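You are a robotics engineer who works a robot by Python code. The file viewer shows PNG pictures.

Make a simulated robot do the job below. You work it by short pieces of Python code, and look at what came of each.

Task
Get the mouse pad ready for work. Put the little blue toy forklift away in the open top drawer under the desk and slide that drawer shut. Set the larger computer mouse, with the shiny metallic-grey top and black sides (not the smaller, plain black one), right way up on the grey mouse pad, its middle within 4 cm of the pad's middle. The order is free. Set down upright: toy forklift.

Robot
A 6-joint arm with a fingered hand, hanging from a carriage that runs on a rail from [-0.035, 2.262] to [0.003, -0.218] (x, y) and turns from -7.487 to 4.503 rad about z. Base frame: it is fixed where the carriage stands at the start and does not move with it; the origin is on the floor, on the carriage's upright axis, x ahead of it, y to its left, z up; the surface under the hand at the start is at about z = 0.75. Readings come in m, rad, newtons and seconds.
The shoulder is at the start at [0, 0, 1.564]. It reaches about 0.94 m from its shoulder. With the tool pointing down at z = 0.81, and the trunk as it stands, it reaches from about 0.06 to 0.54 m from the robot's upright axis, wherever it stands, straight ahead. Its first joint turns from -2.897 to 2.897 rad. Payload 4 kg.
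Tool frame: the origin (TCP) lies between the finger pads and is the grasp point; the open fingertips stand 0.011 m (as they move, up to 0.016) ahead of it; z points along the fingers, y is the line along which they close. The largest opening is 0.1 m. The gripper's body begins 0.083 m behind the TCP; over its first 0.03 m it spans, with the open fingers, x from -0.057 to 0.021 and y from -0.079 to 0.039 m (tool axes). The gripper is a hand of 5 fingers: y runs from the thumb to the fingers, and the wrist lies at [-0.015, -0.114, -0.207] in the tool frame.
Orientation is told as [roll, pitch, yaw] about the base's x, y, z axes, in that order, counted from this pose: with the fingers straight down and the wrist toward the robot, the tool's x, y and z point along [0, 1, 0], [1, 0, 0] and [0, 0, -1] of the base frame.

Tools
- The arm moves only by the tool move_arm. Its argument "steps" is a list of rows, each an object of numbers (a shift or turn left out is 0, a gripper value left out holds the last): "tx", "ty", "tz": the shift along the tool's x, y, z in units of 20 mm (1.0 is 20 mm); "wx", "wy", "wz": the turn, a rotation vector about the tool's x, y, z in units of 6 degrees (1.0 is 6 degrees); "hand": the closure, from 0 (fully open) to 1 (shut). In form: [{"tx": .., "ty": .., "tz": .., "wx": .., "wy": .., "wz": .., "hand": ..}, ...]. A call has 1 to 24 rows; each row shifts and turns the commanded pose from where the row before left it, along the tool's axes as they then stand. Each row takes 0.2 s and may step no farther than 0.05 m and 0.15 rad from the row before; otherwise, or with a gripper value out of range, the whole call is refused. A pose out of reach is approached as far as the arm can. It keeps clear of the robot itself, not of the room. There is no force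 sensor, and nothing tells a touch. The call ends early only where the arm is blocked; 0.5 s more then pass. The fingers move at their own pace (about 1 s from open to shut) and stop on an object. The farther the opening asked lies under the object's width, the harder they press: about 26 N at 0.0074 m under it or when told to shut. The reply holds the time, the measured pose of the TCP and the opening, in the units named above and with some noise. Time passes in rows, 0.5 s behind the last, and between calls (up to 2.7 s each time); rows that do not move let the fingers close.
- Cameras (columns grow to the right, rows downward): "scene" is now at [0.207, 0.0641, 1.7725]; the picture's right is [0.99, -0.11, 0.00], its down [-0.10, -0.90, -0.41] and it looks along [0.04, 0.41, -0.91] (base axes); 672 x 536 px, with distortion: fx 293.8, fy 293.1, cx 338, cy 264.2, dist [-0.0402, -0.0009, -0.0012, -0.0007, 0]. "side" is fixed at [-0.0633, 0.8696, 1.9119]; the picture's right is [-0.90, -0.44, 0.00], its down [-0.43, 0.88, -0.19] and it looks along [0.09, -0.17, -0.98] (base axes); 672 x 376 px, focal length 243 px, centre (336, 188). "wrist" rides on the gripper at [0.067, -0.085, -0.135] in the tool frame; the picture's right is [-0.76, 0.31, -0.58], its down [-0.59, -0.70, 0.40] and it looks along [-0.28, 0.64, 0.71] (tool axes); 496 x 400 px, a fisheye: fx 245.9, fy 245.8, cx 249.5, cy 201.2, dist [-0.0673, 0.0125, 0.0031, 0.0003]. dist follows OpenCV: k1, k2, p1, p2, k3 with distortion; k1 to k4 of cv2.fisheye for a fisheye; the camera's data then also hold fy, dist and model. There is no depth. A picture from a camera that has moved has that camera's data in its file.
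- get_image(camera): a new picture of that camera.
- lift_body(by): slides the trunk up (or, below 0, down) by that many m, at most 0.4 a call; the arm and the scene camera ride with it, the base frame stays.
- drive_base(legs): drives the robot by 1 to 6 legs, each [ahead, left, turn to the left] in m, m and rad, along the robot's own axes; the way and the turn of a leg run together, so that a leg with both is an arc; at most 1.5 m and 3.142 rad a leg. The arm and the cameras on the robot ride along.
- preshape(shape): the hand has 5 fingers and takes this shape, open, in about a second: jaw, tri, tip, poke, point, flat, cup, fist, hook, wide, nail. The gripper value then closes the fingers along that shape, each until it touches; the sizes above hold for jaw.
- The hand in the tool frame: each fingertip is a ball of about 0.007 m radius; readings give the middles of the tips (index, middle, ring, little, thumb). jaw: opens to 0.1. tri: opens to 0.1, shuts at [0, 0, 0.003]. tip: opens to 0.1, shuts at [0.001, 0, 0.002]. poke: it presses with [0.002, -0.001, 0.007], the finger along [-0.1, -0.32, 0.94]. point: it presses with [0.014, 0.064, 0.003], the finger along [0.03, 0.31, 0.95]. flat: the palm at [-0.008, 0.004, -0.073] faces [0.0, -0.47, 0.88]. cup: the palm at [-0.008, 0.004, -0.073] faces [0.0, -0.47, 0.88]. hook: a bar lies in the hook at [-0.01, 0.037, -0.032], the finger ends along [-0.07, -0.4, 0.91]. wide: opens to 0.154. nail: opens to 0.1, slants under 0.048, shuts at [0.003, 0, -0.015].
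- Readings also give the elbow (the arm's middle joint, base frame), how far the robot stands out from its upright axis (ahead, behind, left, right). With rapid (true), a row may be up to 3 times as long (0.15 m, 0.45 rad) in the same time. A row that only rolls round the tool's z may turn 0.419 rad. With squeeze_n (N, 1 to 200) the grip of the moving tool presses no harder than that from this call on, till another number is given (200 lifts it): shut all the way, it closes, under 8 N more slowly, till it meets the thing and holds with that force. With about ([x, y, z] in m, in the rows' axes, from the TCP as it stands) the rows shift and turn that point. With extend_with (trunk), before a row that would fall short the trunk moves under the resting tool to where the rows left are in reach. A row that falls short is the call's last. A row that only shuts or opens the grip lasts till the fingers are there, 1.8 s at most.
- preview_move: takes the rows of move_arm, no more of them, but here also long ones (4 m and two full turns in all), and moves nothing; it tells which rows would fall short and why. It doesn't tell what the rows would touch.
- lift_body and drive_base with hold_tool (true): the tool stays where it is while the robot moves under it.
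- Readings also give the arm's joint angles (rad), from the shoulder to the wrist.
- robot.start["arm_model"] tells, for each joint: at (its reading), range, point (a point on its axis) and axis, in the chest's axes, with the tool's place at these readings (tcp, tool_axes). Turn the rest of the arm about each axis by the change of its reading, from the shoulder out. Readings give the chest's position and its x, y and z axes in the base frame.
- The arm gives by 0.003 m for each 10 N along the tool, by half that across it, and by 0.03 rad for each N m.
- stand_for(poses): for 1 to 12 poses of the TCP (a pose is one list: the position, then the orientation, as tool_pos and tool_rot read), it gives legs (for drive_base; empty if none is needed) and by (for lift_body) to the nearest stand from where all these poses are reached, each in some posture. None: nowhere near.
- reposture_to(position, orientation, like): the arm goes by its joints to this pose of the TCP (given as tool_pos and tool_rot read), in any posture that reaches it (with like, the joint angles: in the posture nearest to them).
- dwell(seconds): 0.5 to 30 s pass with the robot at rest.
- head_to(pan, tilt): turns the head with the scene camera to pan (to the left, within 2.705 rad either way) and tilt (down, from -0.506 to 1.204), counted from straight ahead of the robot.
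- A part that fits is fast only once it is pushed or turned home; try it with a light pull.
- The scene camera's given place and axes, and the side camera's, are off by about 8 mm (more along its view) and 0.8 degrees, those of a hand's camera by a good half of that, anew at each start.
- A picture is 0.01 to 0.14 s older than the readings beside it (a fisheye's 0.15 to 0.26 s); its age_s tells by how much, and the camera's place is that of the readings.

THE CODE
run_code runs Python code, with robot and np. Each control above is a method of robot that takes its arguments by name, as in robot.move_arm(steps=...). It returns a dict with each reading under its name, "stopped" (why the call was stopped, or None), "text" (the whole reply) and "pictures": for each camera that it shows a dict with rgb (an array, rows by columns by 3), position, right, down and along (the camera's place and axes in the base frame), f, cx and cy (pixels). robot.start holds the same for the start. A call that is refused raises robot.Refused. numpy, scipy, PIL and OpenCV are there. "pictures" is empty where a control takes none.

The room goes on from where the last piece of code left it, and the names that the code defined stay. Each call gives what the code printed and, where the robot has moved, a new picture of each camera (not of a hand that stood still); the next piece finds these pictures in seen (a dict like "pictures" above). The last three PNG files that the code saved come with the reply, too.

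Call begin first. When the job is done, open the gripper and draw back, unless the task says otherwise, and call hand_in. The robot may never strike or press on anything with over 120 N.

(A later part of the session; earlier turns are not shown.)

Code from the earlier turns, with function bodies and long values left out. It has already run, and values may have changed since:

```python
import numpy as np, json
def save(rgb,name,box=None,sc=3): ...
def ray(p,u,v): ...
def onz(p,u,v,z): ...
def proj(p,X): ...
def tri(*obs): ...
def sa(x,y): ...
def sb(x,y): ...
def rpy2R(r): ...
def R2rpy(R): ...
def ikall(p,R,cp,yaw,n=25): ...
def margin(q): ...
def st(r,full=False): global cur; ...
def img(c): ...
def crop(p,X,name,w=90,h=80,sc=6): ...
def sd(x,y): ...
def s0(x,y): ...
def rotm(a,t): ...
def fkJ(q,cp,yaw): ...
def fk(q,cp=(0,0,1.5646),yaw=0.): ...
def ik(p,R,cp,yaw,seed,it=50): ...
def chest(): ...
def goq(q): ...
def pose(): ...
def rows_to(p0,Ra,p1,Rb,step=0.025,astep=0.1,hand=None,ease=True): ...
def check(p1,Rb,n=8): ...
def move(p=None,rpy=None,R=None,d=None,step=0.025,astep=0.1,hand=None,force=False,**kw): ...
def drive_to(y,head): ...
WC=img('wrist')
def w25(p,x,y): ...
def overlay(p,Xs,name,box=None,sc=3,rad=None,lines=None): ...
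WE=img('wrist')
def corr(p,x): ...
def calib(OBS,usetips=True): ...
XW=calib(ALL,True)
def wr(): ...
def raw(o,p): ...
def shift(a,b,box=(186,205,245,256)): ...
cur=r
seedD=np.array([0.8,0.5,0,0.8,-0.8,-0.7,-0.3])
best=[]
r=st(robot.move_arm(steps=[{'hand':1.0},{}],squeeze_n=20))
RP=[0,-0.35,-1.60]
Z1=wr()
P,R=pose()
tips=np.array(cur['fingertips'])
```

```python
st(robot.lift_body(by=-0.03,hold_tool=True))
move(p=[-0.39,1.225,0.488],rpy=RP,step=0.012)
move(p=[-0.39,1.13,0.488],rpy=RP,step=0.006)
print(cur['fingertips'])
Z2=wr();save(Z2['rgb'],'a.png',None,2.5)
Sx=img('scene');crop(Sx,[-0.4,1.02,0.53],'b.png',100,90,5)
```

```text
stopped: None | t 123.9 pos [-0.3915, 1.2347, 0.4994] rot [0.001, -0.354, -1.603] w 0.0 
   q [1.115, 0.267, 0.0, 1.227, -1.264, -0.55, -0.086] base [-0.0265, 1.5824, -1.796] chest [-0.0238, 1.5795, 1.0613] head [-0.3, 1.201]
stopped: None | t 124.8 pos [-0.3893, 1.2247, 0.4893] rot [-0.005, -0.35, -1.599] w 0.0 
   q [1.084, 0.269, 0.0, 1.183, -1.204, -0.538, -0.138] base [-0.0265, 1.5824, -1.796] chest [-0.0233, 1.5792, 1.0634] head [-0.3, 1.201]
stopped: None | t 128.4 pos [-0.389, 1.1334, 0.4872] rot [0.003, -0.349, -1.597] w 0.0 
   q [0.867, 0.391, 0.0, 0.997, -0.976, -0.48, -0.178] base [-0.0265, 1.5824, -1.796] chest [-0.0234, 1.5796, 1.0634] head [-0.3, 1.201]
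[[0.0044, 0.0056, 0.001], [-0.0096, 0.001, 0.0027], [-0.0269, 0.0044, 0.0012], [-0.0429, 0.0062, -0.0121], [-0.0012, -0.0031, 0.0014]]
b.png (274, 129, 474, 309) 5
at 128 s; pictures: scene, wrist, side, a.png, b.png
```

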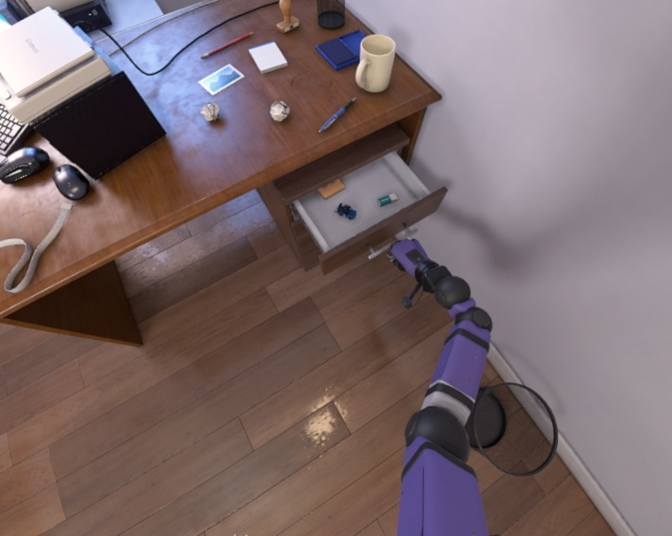

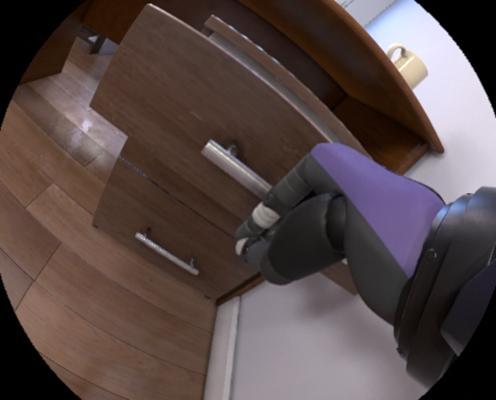

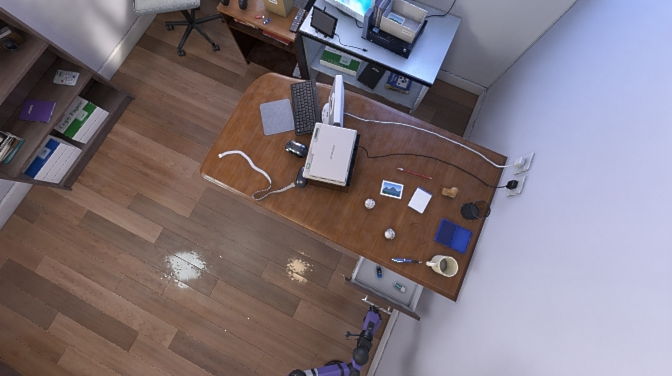

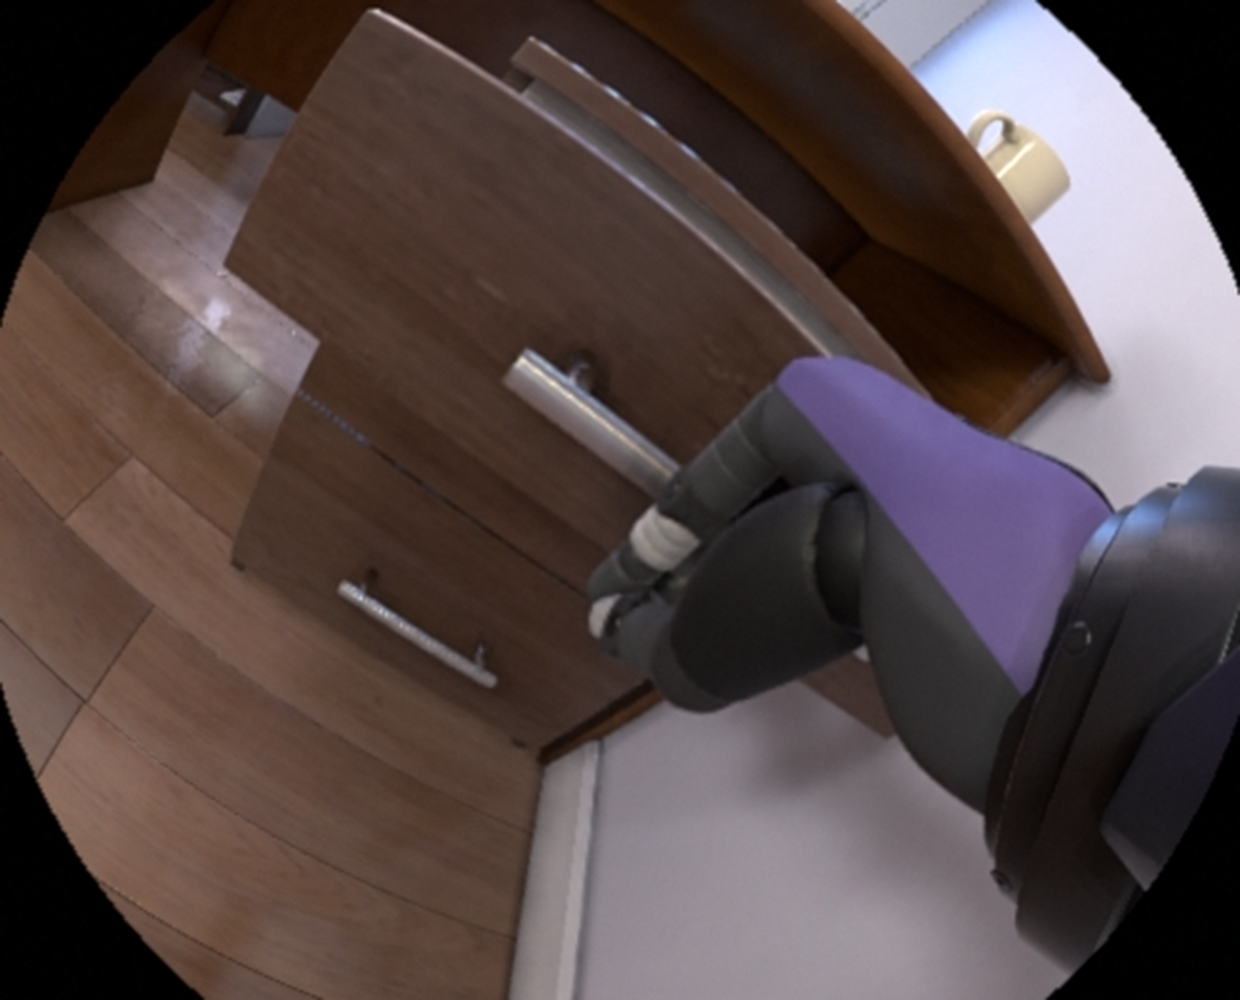

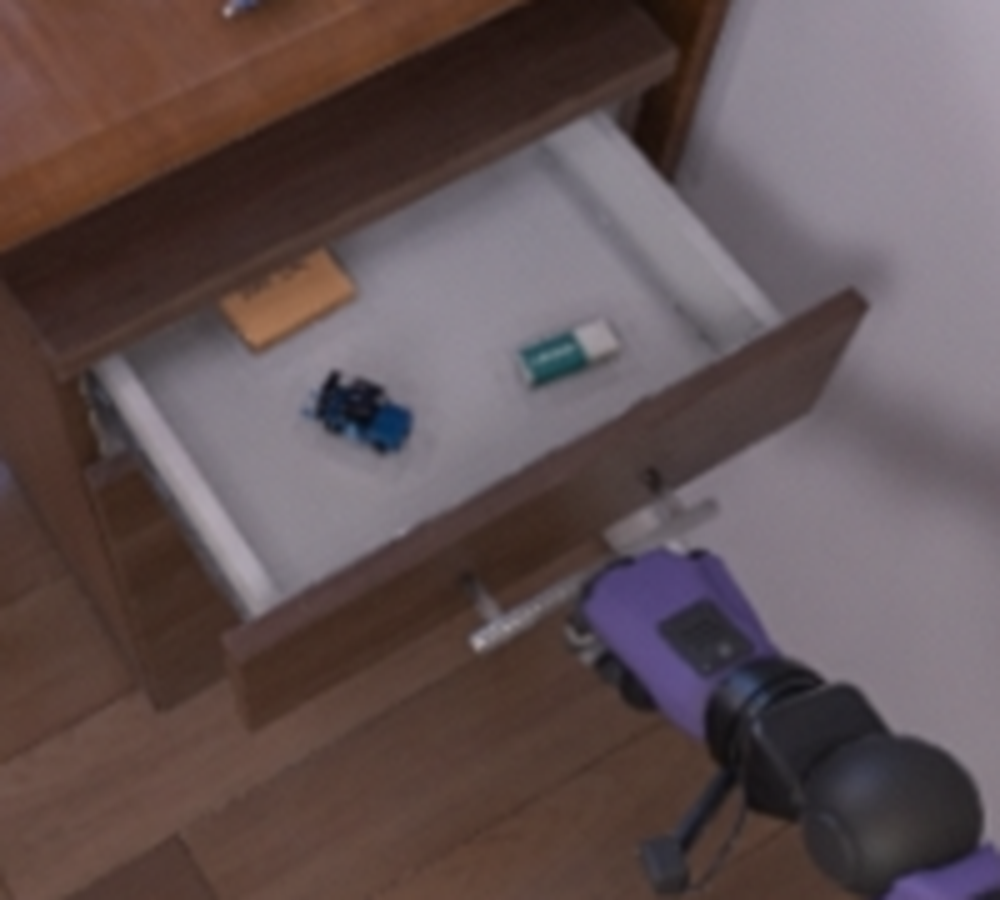

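```python
def onx(p,u,v,x):
    o,d=ray(p,u,v); return o+d*(x-o[0])/d[0]
print('front corner',onx(*w25(Z1,398,52),-0.197),onx(*w25(Z2,371,9),-0.197))
print('hend',onx(*w25(Z1,523,346),-0.324),onx(*w25(Z2,515,364),-0.324))
print('ped corner',tri(w25(Z1,543,70),w25(Z2,531,37),(corr(WC,XW),)+w25(WC,240,88)[1:],(corr(WE,XW),)+w25(WE,386,124)[1:]))
move(p=[-0.39,1.07,0.488],rpy=RP,step=0.006)
move(d=[0,0.012,0],step=0.006)
cp,yw=chest();dy=1.46-cp[1];dx=-0.0153*dy
r=st(robot.drive_base(legs=[[float(np.cos(yw)*dx+np.sin(yw)*dy),float(-np.sin(yw)*dx+np.cos(yw)*dy),0.]],hold_tool=True))
print(check(np.array([-0.39,0.92,0.488]),rpy2R(RP)))
Sx=img('scene');crop(Sx,[-0.4,0.98,0.53],'b.png',100,90,5)
```

```text
front corner [-0.197   1.1273  0.5748] [-0.197   1.0698  0.5734]
hend [-0.324   1.1453  0.5089] [-0.324   1.0844  0.504 ]
ped corner (array([-0.1941,  0.8763,  0.5996]), [0.0027, 0.0025, 0.0044, 0.0011])
stopped: None | t 130.9 pos [-0.3885, 1.0691, 0.4885] rot [0.002, -0.35, -1.597] w 0.0 
   q [0.738, 0.515, 0.0, 0.791, -0.829, -0.405, -0.23] base [-0.0265, 1.5824, -1.796] chest [-0.0233, 1.5796, 1.0634] head [-0.3, 1.201]
stopped: None | t 131.9 pos [-0.3895, 1.0815, 0.488] rot [0.004, -0.348, -1.6] w 0.0 
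   q [0.761, 0.489, 0.0, 0.838, -0.853, -0.426, -0.215] base [-0.0265, 1.5824, -1.796] chest [-0.0234, 1.5793, 1.0634] head [-0.3, 1.201]
stopped: None | t 135.0 pos [-0.3893, 1.0794, 0.487] rot [0.004, -0.348, -1.598] w 0.0 
   q [1.025, 0.307, 0.0, 1.121, -1.143, -0.524, -0.152] base [-0.0193, 1.4573, -1.793] chest [-0.0228, 1.4589, 1.0611] head [-0.3, 1.201]
(np.float64(1.6176020709511582e-05), np.float64(0.37143428350339613), array([ 0.688 ,  0.5989,  0.    ,  0.6501, -0.7633, -0.3547, -0.2635]))
b.png (290, 151, 490, 331) 5
at 135 s; pictures: scene, wrist, side, b.png
```

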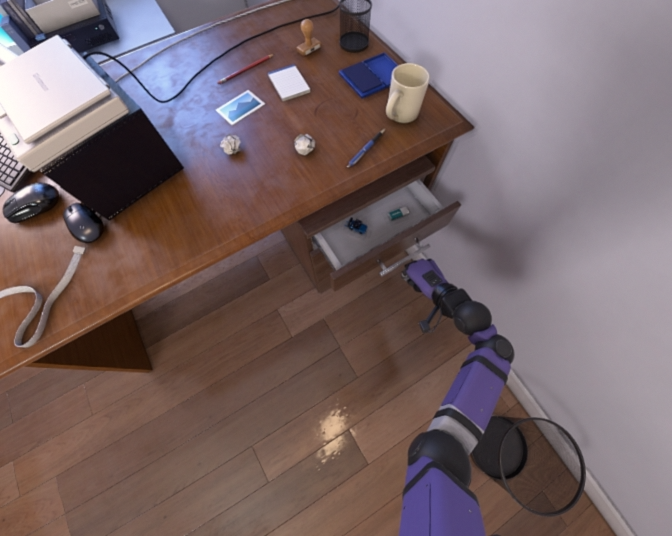

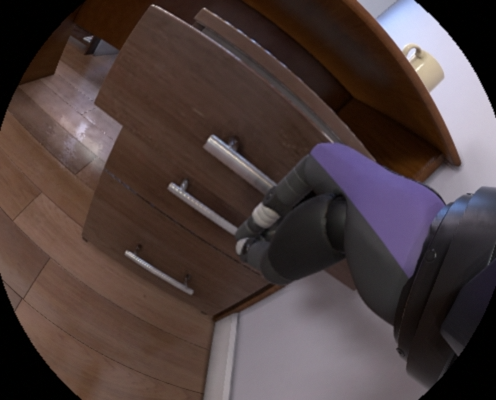

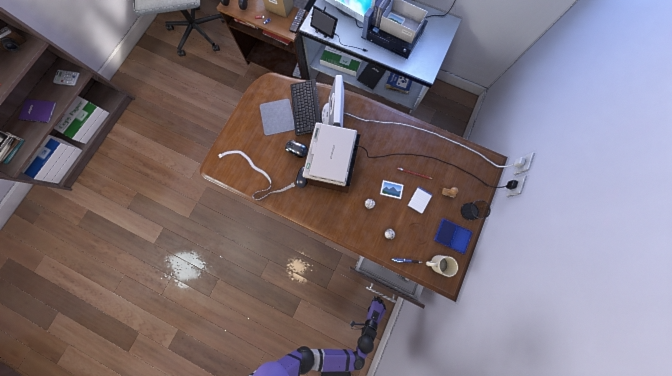

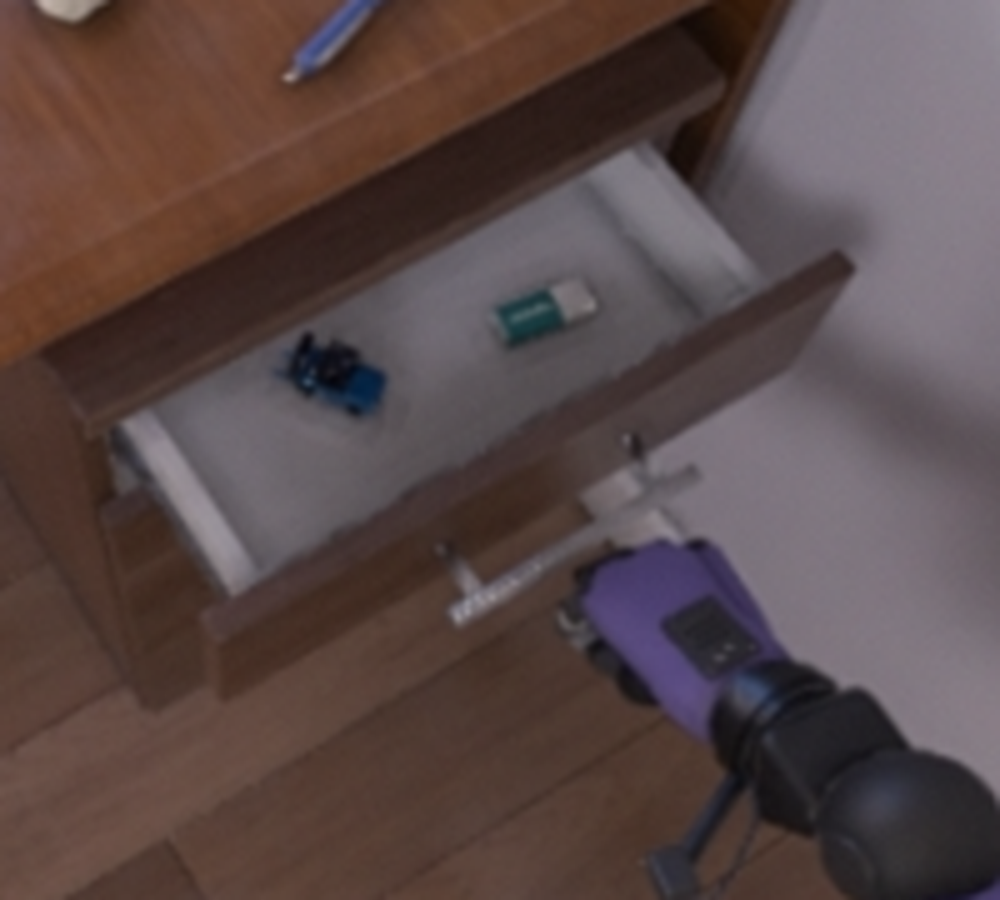

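```python
move(p=[-0.39,0.96,0.488],rpy=RP,step=0.0055)
Z3=wr();save(Z3['rgb'],'a.png',None,2.5)
Sx=img('scene');crop(Sx,[-0.4,0.9,0.53],'b.png',100,90,5)
```

```text
stopped: None | t 139.8 pos [-0.3899, 0.9619, 0.4883] rot [0.004, -0.351, -1.597] w 0.0 
   q [0.77, 0.492, 0.0, 0.833, -0.862, -0.424, -0.22] base [-0.0193, 1.4572, -1.793] chest [-0.0227, 1.4591, 1.0611] head [-0.3, 1.201]
b.png (275, 129, 475, 309) 5
at 140 s; pictures: scene, wrist, side, a.png, b.png
```

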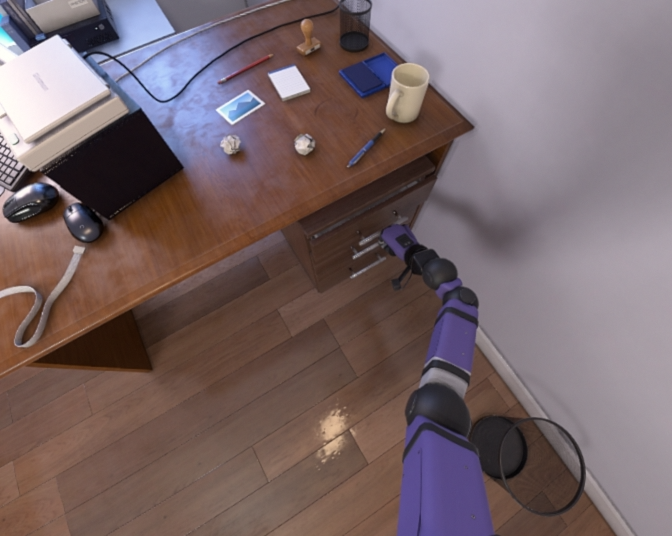

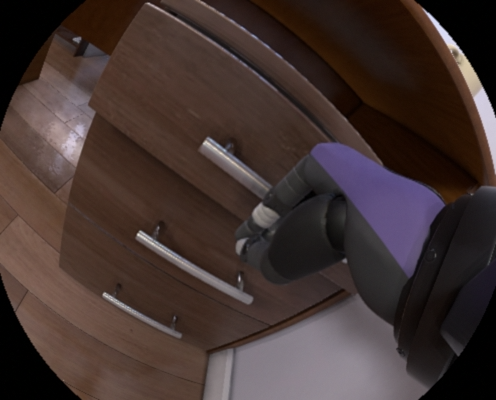

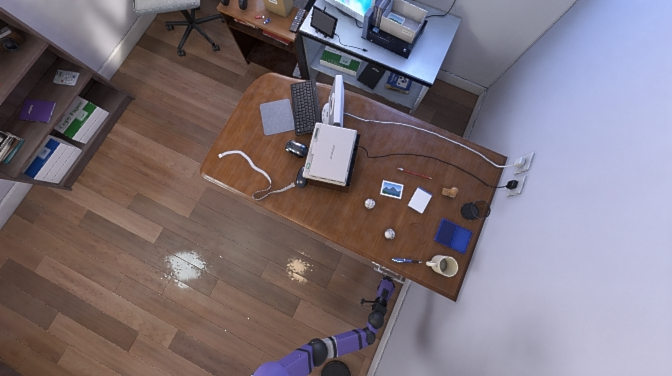

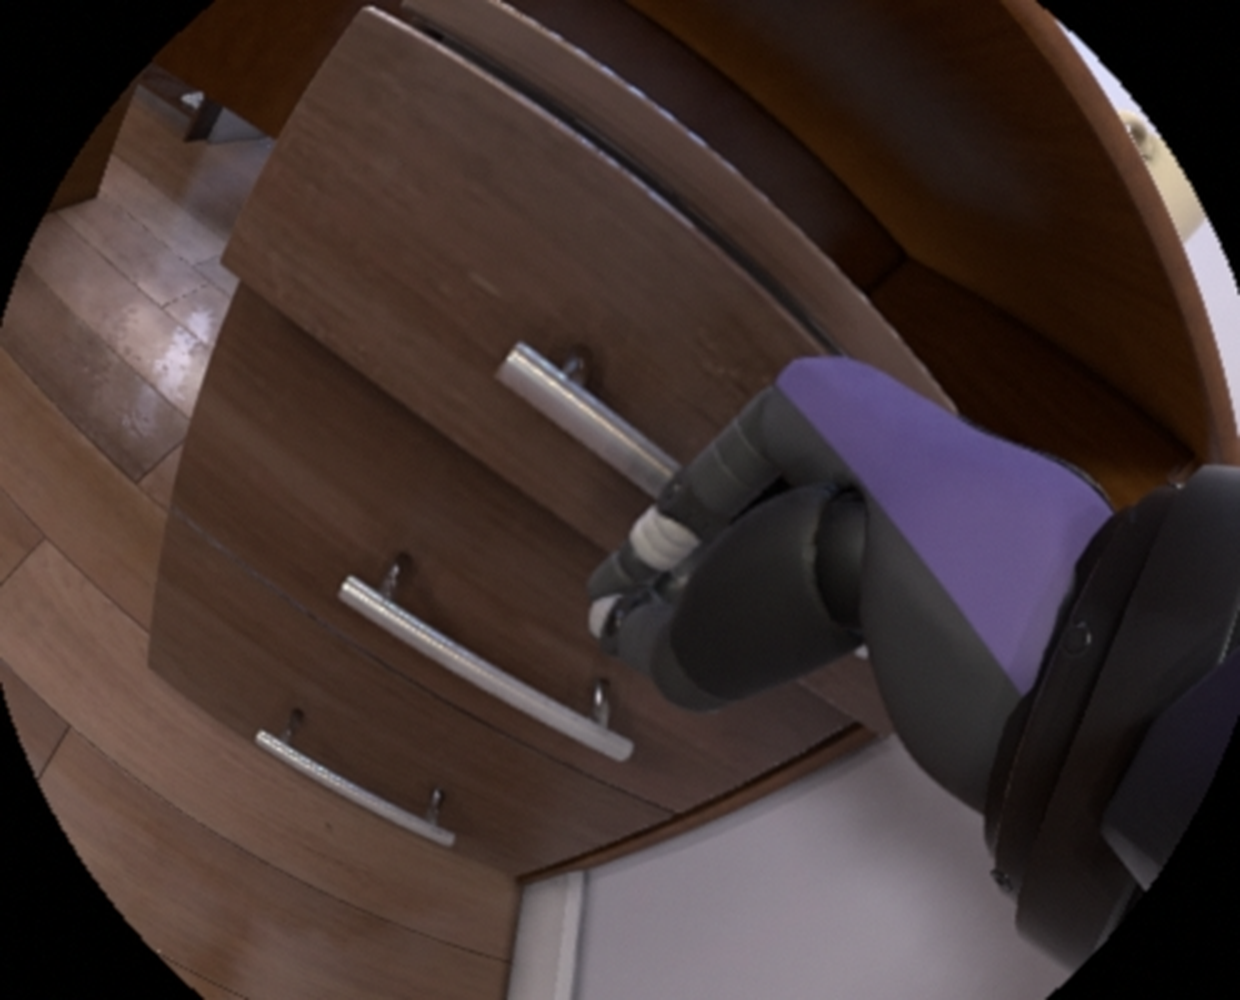

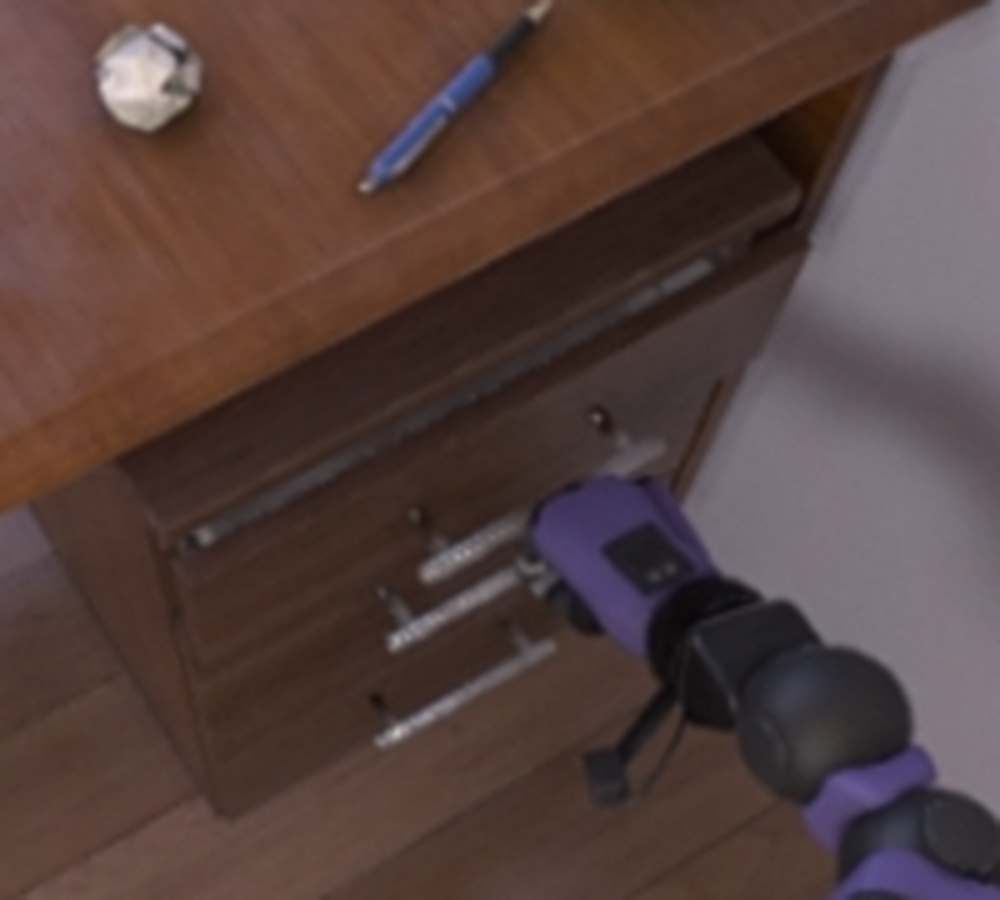

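```python
P,R=pose();y0=P[1];d=R.T@np.array([0,-0.003,0])/0.02
row=dict(tx=float(d[0]),ty=float(d[1]),tz=float(d[2]))
for k in range(13):
    r=robot.move_arm(steps=[row]);cur=r
    lag=r['tool_pos'][1]-(y0-0.003*(k+1))
    print(k,r['stopped'],r['tool_pos'],round(lag,4),r['tool_rot'],r['fingertips'][:3])
    if lag>0.004 or r['stopped']: break
Z4=wr();save(Z4['rgb'],'a.png',None,2.5)
Sx=img('scene');crop(Sx,[-0.4,0.9,0.53],'b.png',100,90,5)
```

```text
0 None [-0.3893, 0.9604, 0.4871] 0.0015 [0.004, -0.351, -1.598] [[0.0044, 0.0056, 0.001], [-0.0096, 0.001, 0.0027], [-0.0269, 0.0044, 0.0012]]
1 None [-0.3896, 0.9552, 0.4884] -0.0007 [0.001, -0.352, -1.599] [[0.0044, 0.0056, 0.001], [-0.0096, 0.001, 0.0027], [-0.0269, 0.0044, 0.0012]]
2 None [-0.3891, 0.9525, 0.4872] -0.0004 [0.001, -0.351, -1.599] [[0.0044, 0.0056, 0.001], [-0.0096, 0.001, 0.0027], [-0.0269, 0.0044, 0.0012]]
3 None [-0.3895, 0.9481, 0.4873] -0.0018 [0.001, -0.351, -1.597] [[0.0044, 0.0056, 0.001], [-0.0096, 0.001, 0.0027], [-0.0269, 0.0044, 0.0012]]
4 None [-0.3916, 0.9453, 0.4876] -0.0016 [0.001, -0.351, -1.597] [[0.0044, 0.0056, 0.001], [-0.0096, 0.001, 0.0027], [-0.0269, 0.0044, 0.0012]]
5 None [-0.3905, 0.9414, 0.4878] -0.0025 [0.003, -0.351, -1.599] [[0.0044, 0.0056, 0.001], [-0.0096, 0.001, 0.0027], [-0.0269, 0.0044, 0.0012]]
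6 None [-0.3902, 0.9392, 0.4865] -0.0017 [0.002, -0.348, -1.598] [[0.0044, 0.0056, 0.001], [-0.0096, 0.001, 0.0027], [-0.0269, 0.0044, 0.0012]]
7 None [-0.3901, 0.9397, 0.4875] 0.0018 [0.002, -0.355, -1.598] [[0.0044, 0.0056, 0.001], [-0.0099, 0.0001, 0.0026], [-0.0269, 0.0044, 0.0012]]
8 None [-0.3904, 0.9385, 0.4871] 0.0036 [0.002, -0.358, -1.603] [[0.0044, 0.0056, 0.001], [-0.0095, -0.001, 0.002], [-0.0269, 0.0044, 0.0012]]
9 None [-0.3907, 0.937, 0.4876] 0.0051 [0.001, -0.359, -1.604] [[0.0044, 0.0056, 0.001], [-0.0101, -0.0024, 0.0017], [-0.0269, 0.0044, 0.0012]]
b.png (274, 128, 474, 308) 5
at 146 s; pictures: scene, wrist, side, a.png, b.png
```

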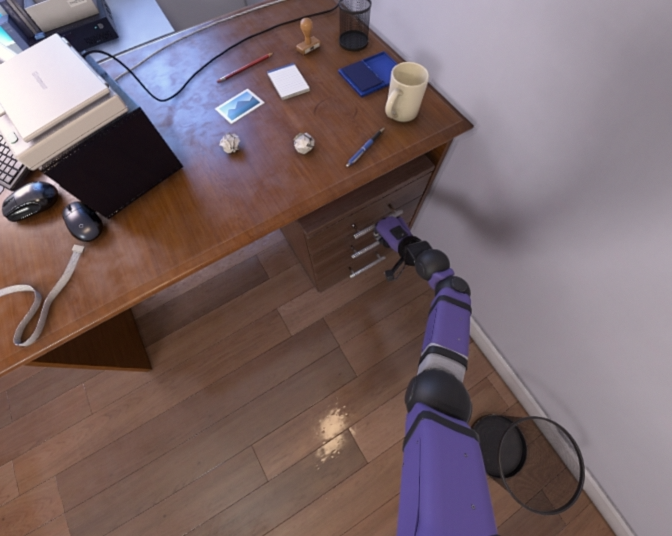

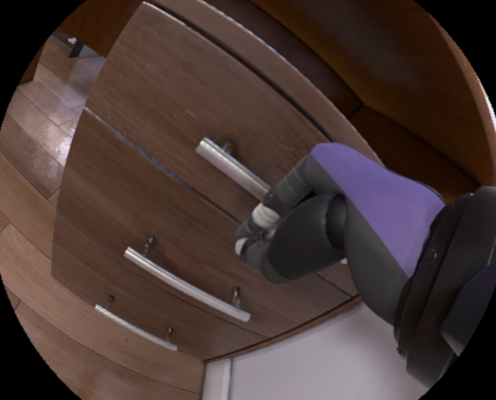

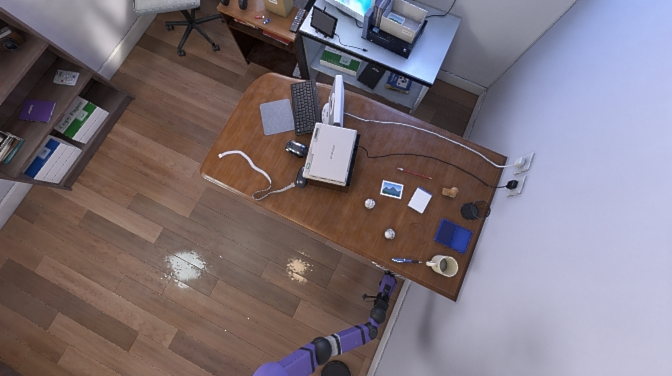

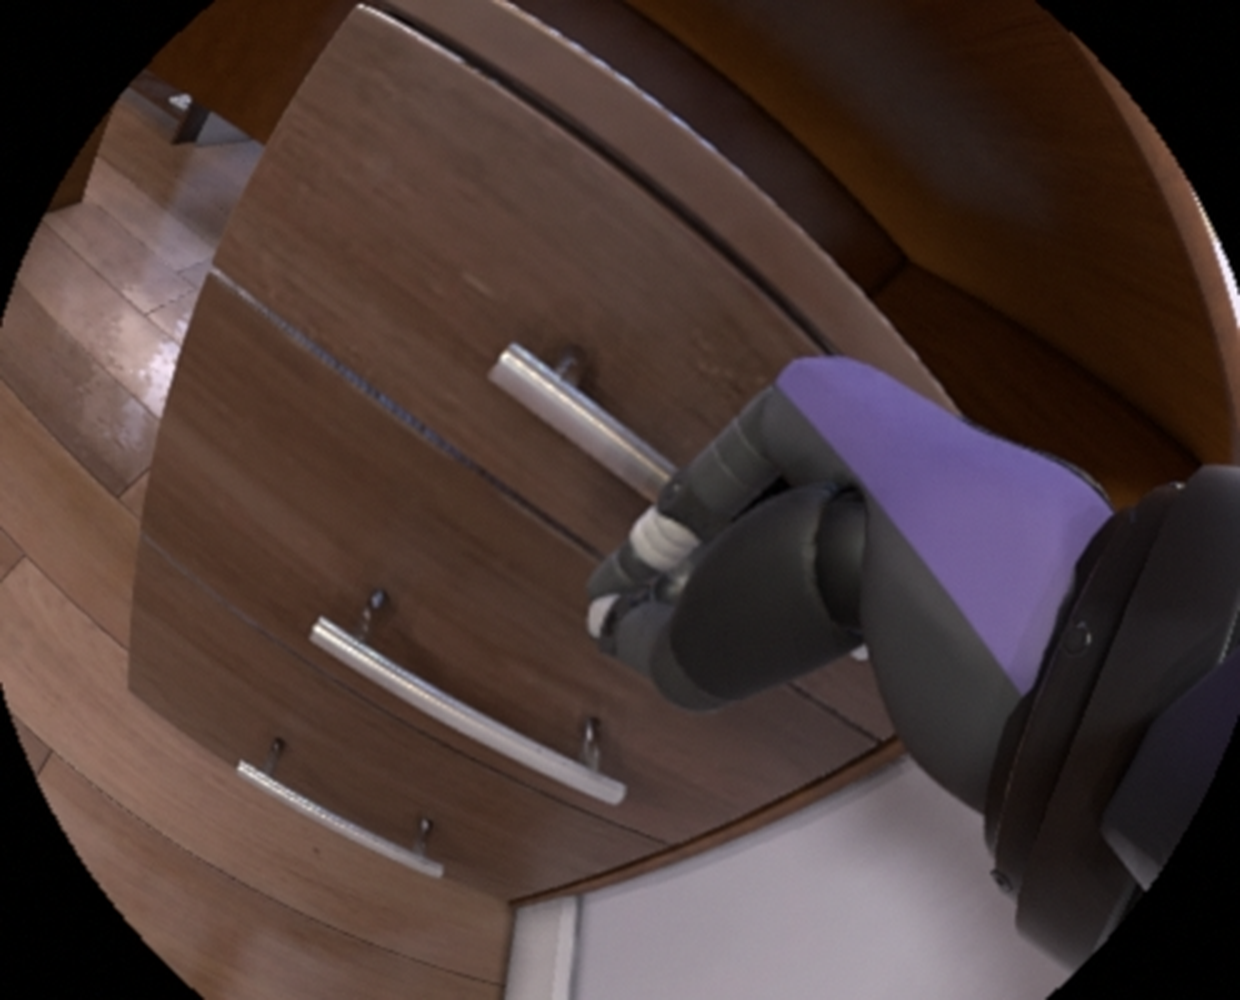

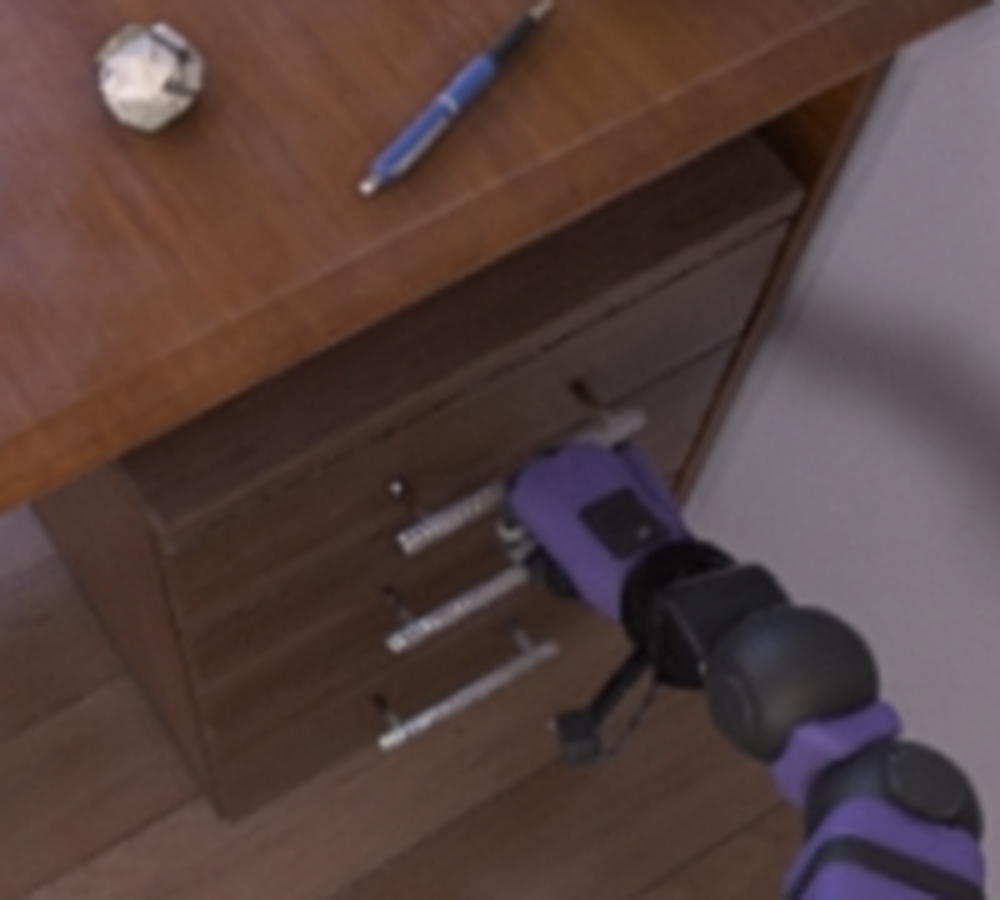

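```python
move(d=[0,0.03,0],step=0.01)
move(p=[-0.37,1.12,0.50],rpy=[0,-0.3,-1.75],step=0.025)
Z5=wr();save(Z5['rgb'],'a.png',None,2.5)
Sx=img('scene');crop(Sx,[-0.4,0.9,0.53],'b.png',100,90,5)
```

```text
stopped: None | t 147.4 pos [-0.3905, 0.9602, 0.488] rot [0.001, -0.352, -1.599] w 0.0 
   q [0.766, 0.494, 0.0, 0.833, -0.859, -0.422, -0.218] base [-0.0193, 1.4572, -1.793] chest [-0.0224, 1.4589, 1.061] head [-0.3, 1.201]
stopped: None | t 149.2 pos [-0.3684, 1.1221, 0.4997] rot [-0.004, -0.297, -1.751] w 0.0 
   q [1.072, 0.113, 0.0, 1.471, -1.122, -0.634, 0.01] base [-0.0193, 1.4572, -1.793] chest [-0.0223, 1.4591, 1.061] head [-0.3, 1.201]
b.png (275, 129, 475, 309) 5
at 149 s; pictures: scene, wrist, side, a.png, b.png
```

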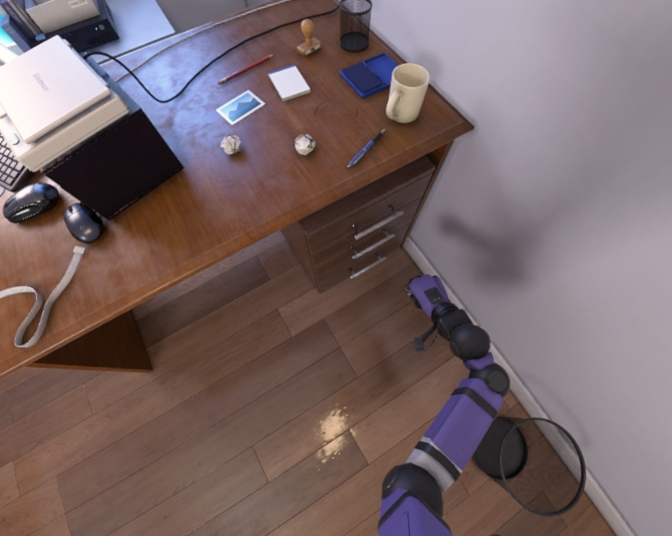

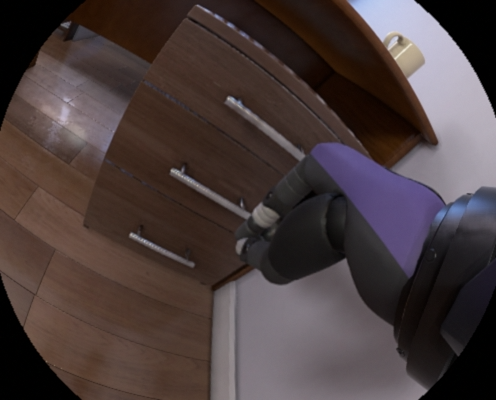

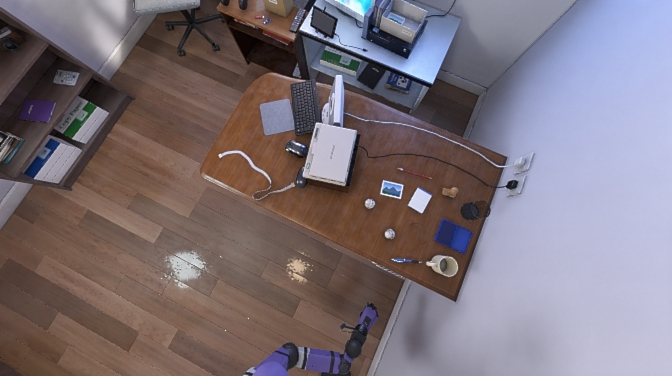

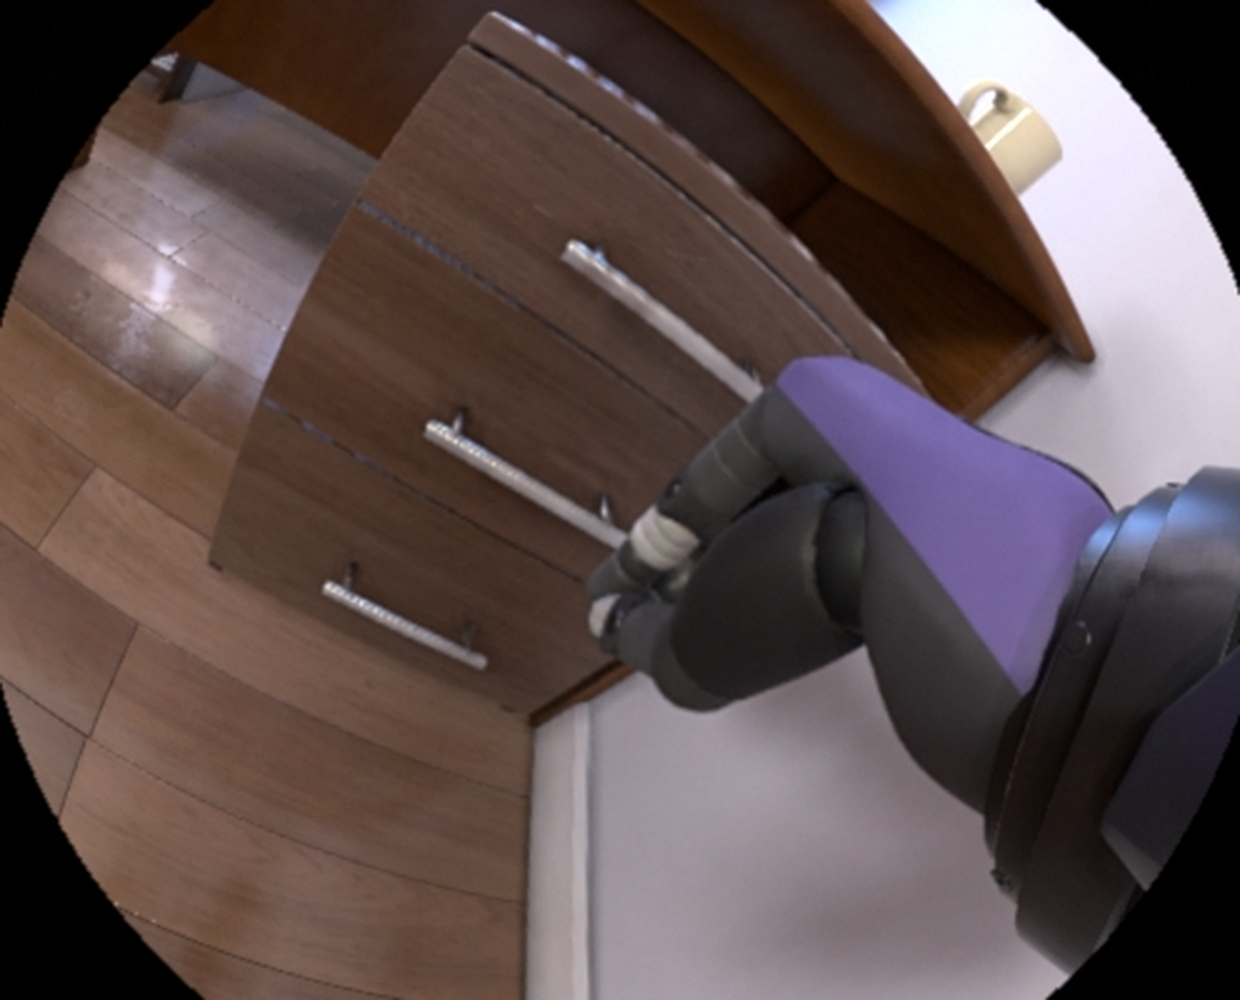

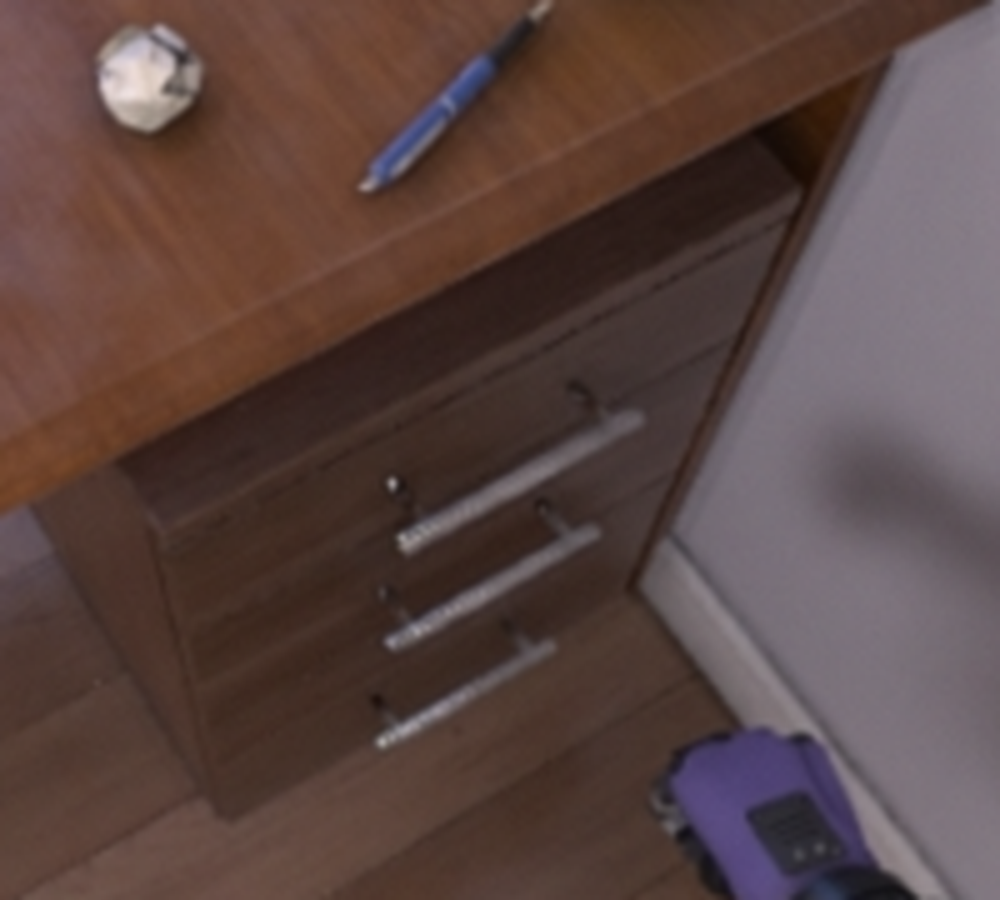

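```python
st(robot.lift_body(by=0.25));st(robot.lift_body(by=0.24))
move(p=[-0.34,1.07,0.95],rpy=[0,0,-2.85],hand=0.0)
drive_to(chest()[0][1],0.0)
move(p=[0.40,1.20,0.95],rpy=[0,0,-1.5])
st(robot.head_to(pan=-0.6,tilt=1.2))
drive_to(0.92,0.0)
```

```text
stopped: None | t 152.6 pos [-0.3684, 1.1215, 0.7486] rot [-0.004, -0.295, -1.749] w 0.0 
   q [1.07, 0.117, 0.0, 1.475, -1.127, -0.639, 0.019] base [-0.0193, 1.4572, -1.793] chest [-0.0221, 1.4585, 1.3096] head [-0.3, 1.201]
stopped: None | t 155.8 pos [-0.3692, 1.1214, 0.9892] rot [-0.005, -0.298, -1.751] w 0.0 
   q [1.072, 0.117, 0.0, 1.468, -1.122, -0.635, 0.01] base [-0.0193, 1.4572, -1.793] chest [-0.0226, 1.4594, 1.5518] head [-0.3, 1.201]
stopped: None | t 158.7 pos [-0.3392, 1.0694, 0.9501] rot [0.005, 0.005, -2.845] w 0.0993 
   q [0.183, 0.161, 0.0, 1.426, 0.876, -0.939, -0.01] base [-0.0193, 1.4572, -1.793] chest [-0.0222, 1.459, 1.5502] head [-0.3, 1.201]
stopped: None | t 163.4 pos [0.4342, 1.25, 0.9503] rot [0.006, 0.0, -1.021] w 0.0993 
   q [0.183, 0.161, 0.0, 1.426, 0.876, -0.937, -0.014] base [-0.0201, 1.4569, 0.032] chest [-0.0222, 1.4588, 1.5502] head [-0.3, 1.201]
stopped: None | t 165.0 pos [0.3993, 1.1988, 0.95] rot [-0.005, 0.002, -1.501] w 0.0993 
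   q [0.206, 0.309, 0.0, 1.216, 1.271, -0.916, 0.068] base [-0.0201, 1.4569, 0.032] chest [-0.0222, 1.4589, 1.5502] head [-0.3, 1.201]
stopped: None | t 166.2 pos [0.3993, 1.1988, 0.9498] rot [-0.005, 0.002, -1.5] w 0.0993 
   q [0.206, 0.307, 0.0, 1.216, 1.267, -0.915, 0.068] base [-0.0201, 1.4569, 0.032] chest [-0.0222, 1.4589, 1.5502] head [-0.599, 1.201]
stopped: None | t 169.7 pos [0.3969, 0.648, 0.9517] rot [-0.003, 0.004, -1.534] w 0.0993 
   q [0.206, 0.307, 0.0, 1.216, 1.267, -0.916, 0.068] base [-0.0147, 0.9258, -0.007] chest [-0.0142, 0.9233, 1.5511] head [-0.6, 1.201]
at 170 s; pictures: scene, wrist, side
```

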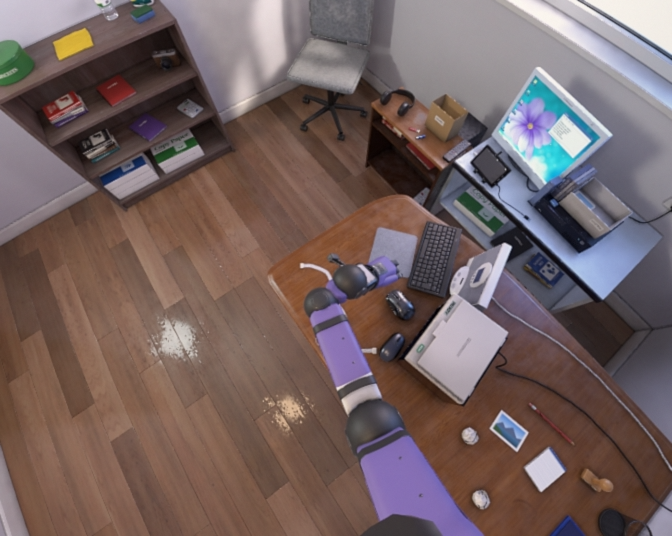

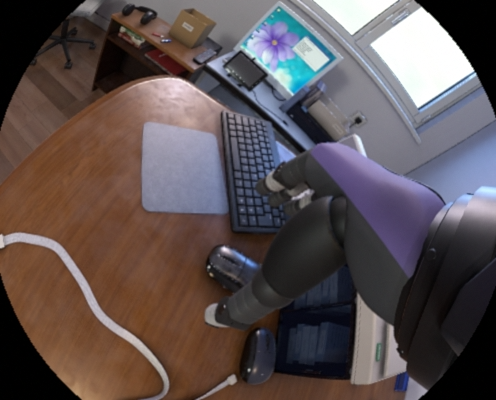

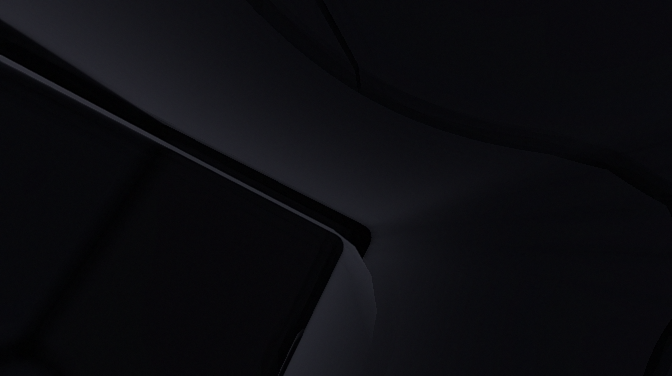

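```python
st(robot.lift_body(by=-0.09))
move(p=[0.33,0.68,0.86],rpy=[0,0,-1.5]);M1=wr()
move(p=[0.33,0.60,0.86],rpy=[0,0,-1.6]);M2=wr()
save(M1['rgb'],'a.png',None,2.5);save(M2['rgb'],'b.png',None,2.5)
```

```text
stopped: None | t 171.3 pos [0.3985, 0.6481, 0.8614] rot [-0.003, 0.004, -1.534] w 0.0993 
   q [0.206, 0.307, 0.0, 1.218, 1.271, -0.916, 0.065] base [-0.0147, 0.9255, -0.007] chest [-0.0146, 0.9242, 1.4603] head [-0.6, 1.201]
stopped: None | t 172.6 pos [0.3298, 0.6806, 0.8592] rot [0.004, -0.001, -1.502] w 0.0993 
   q [0.154, 0.094, 0.0, 1.513, 1.388, -0.932, -0.059] base [-0.0147, 0.9255, -0.007] chest [-0.0145, 0.9241, 1.4603] head [-0.6, 1.201]
stopped: None | t 173.8 pos [0.3323, 0.6003, 0.8602] rot [-0.008, -0.001, -1.599] w 0.0993 
   q [0.361, 0.204, 0.0, 1.365, 1.237, -0.923, -0.009] base [-0.0147, 0.9255, -0.007] chest [-0.0147, 0.9243, 1.4603] head [-0.6, 1.201]
at 174 s; pictures: scene, wrist, side, a.png, b.png
```

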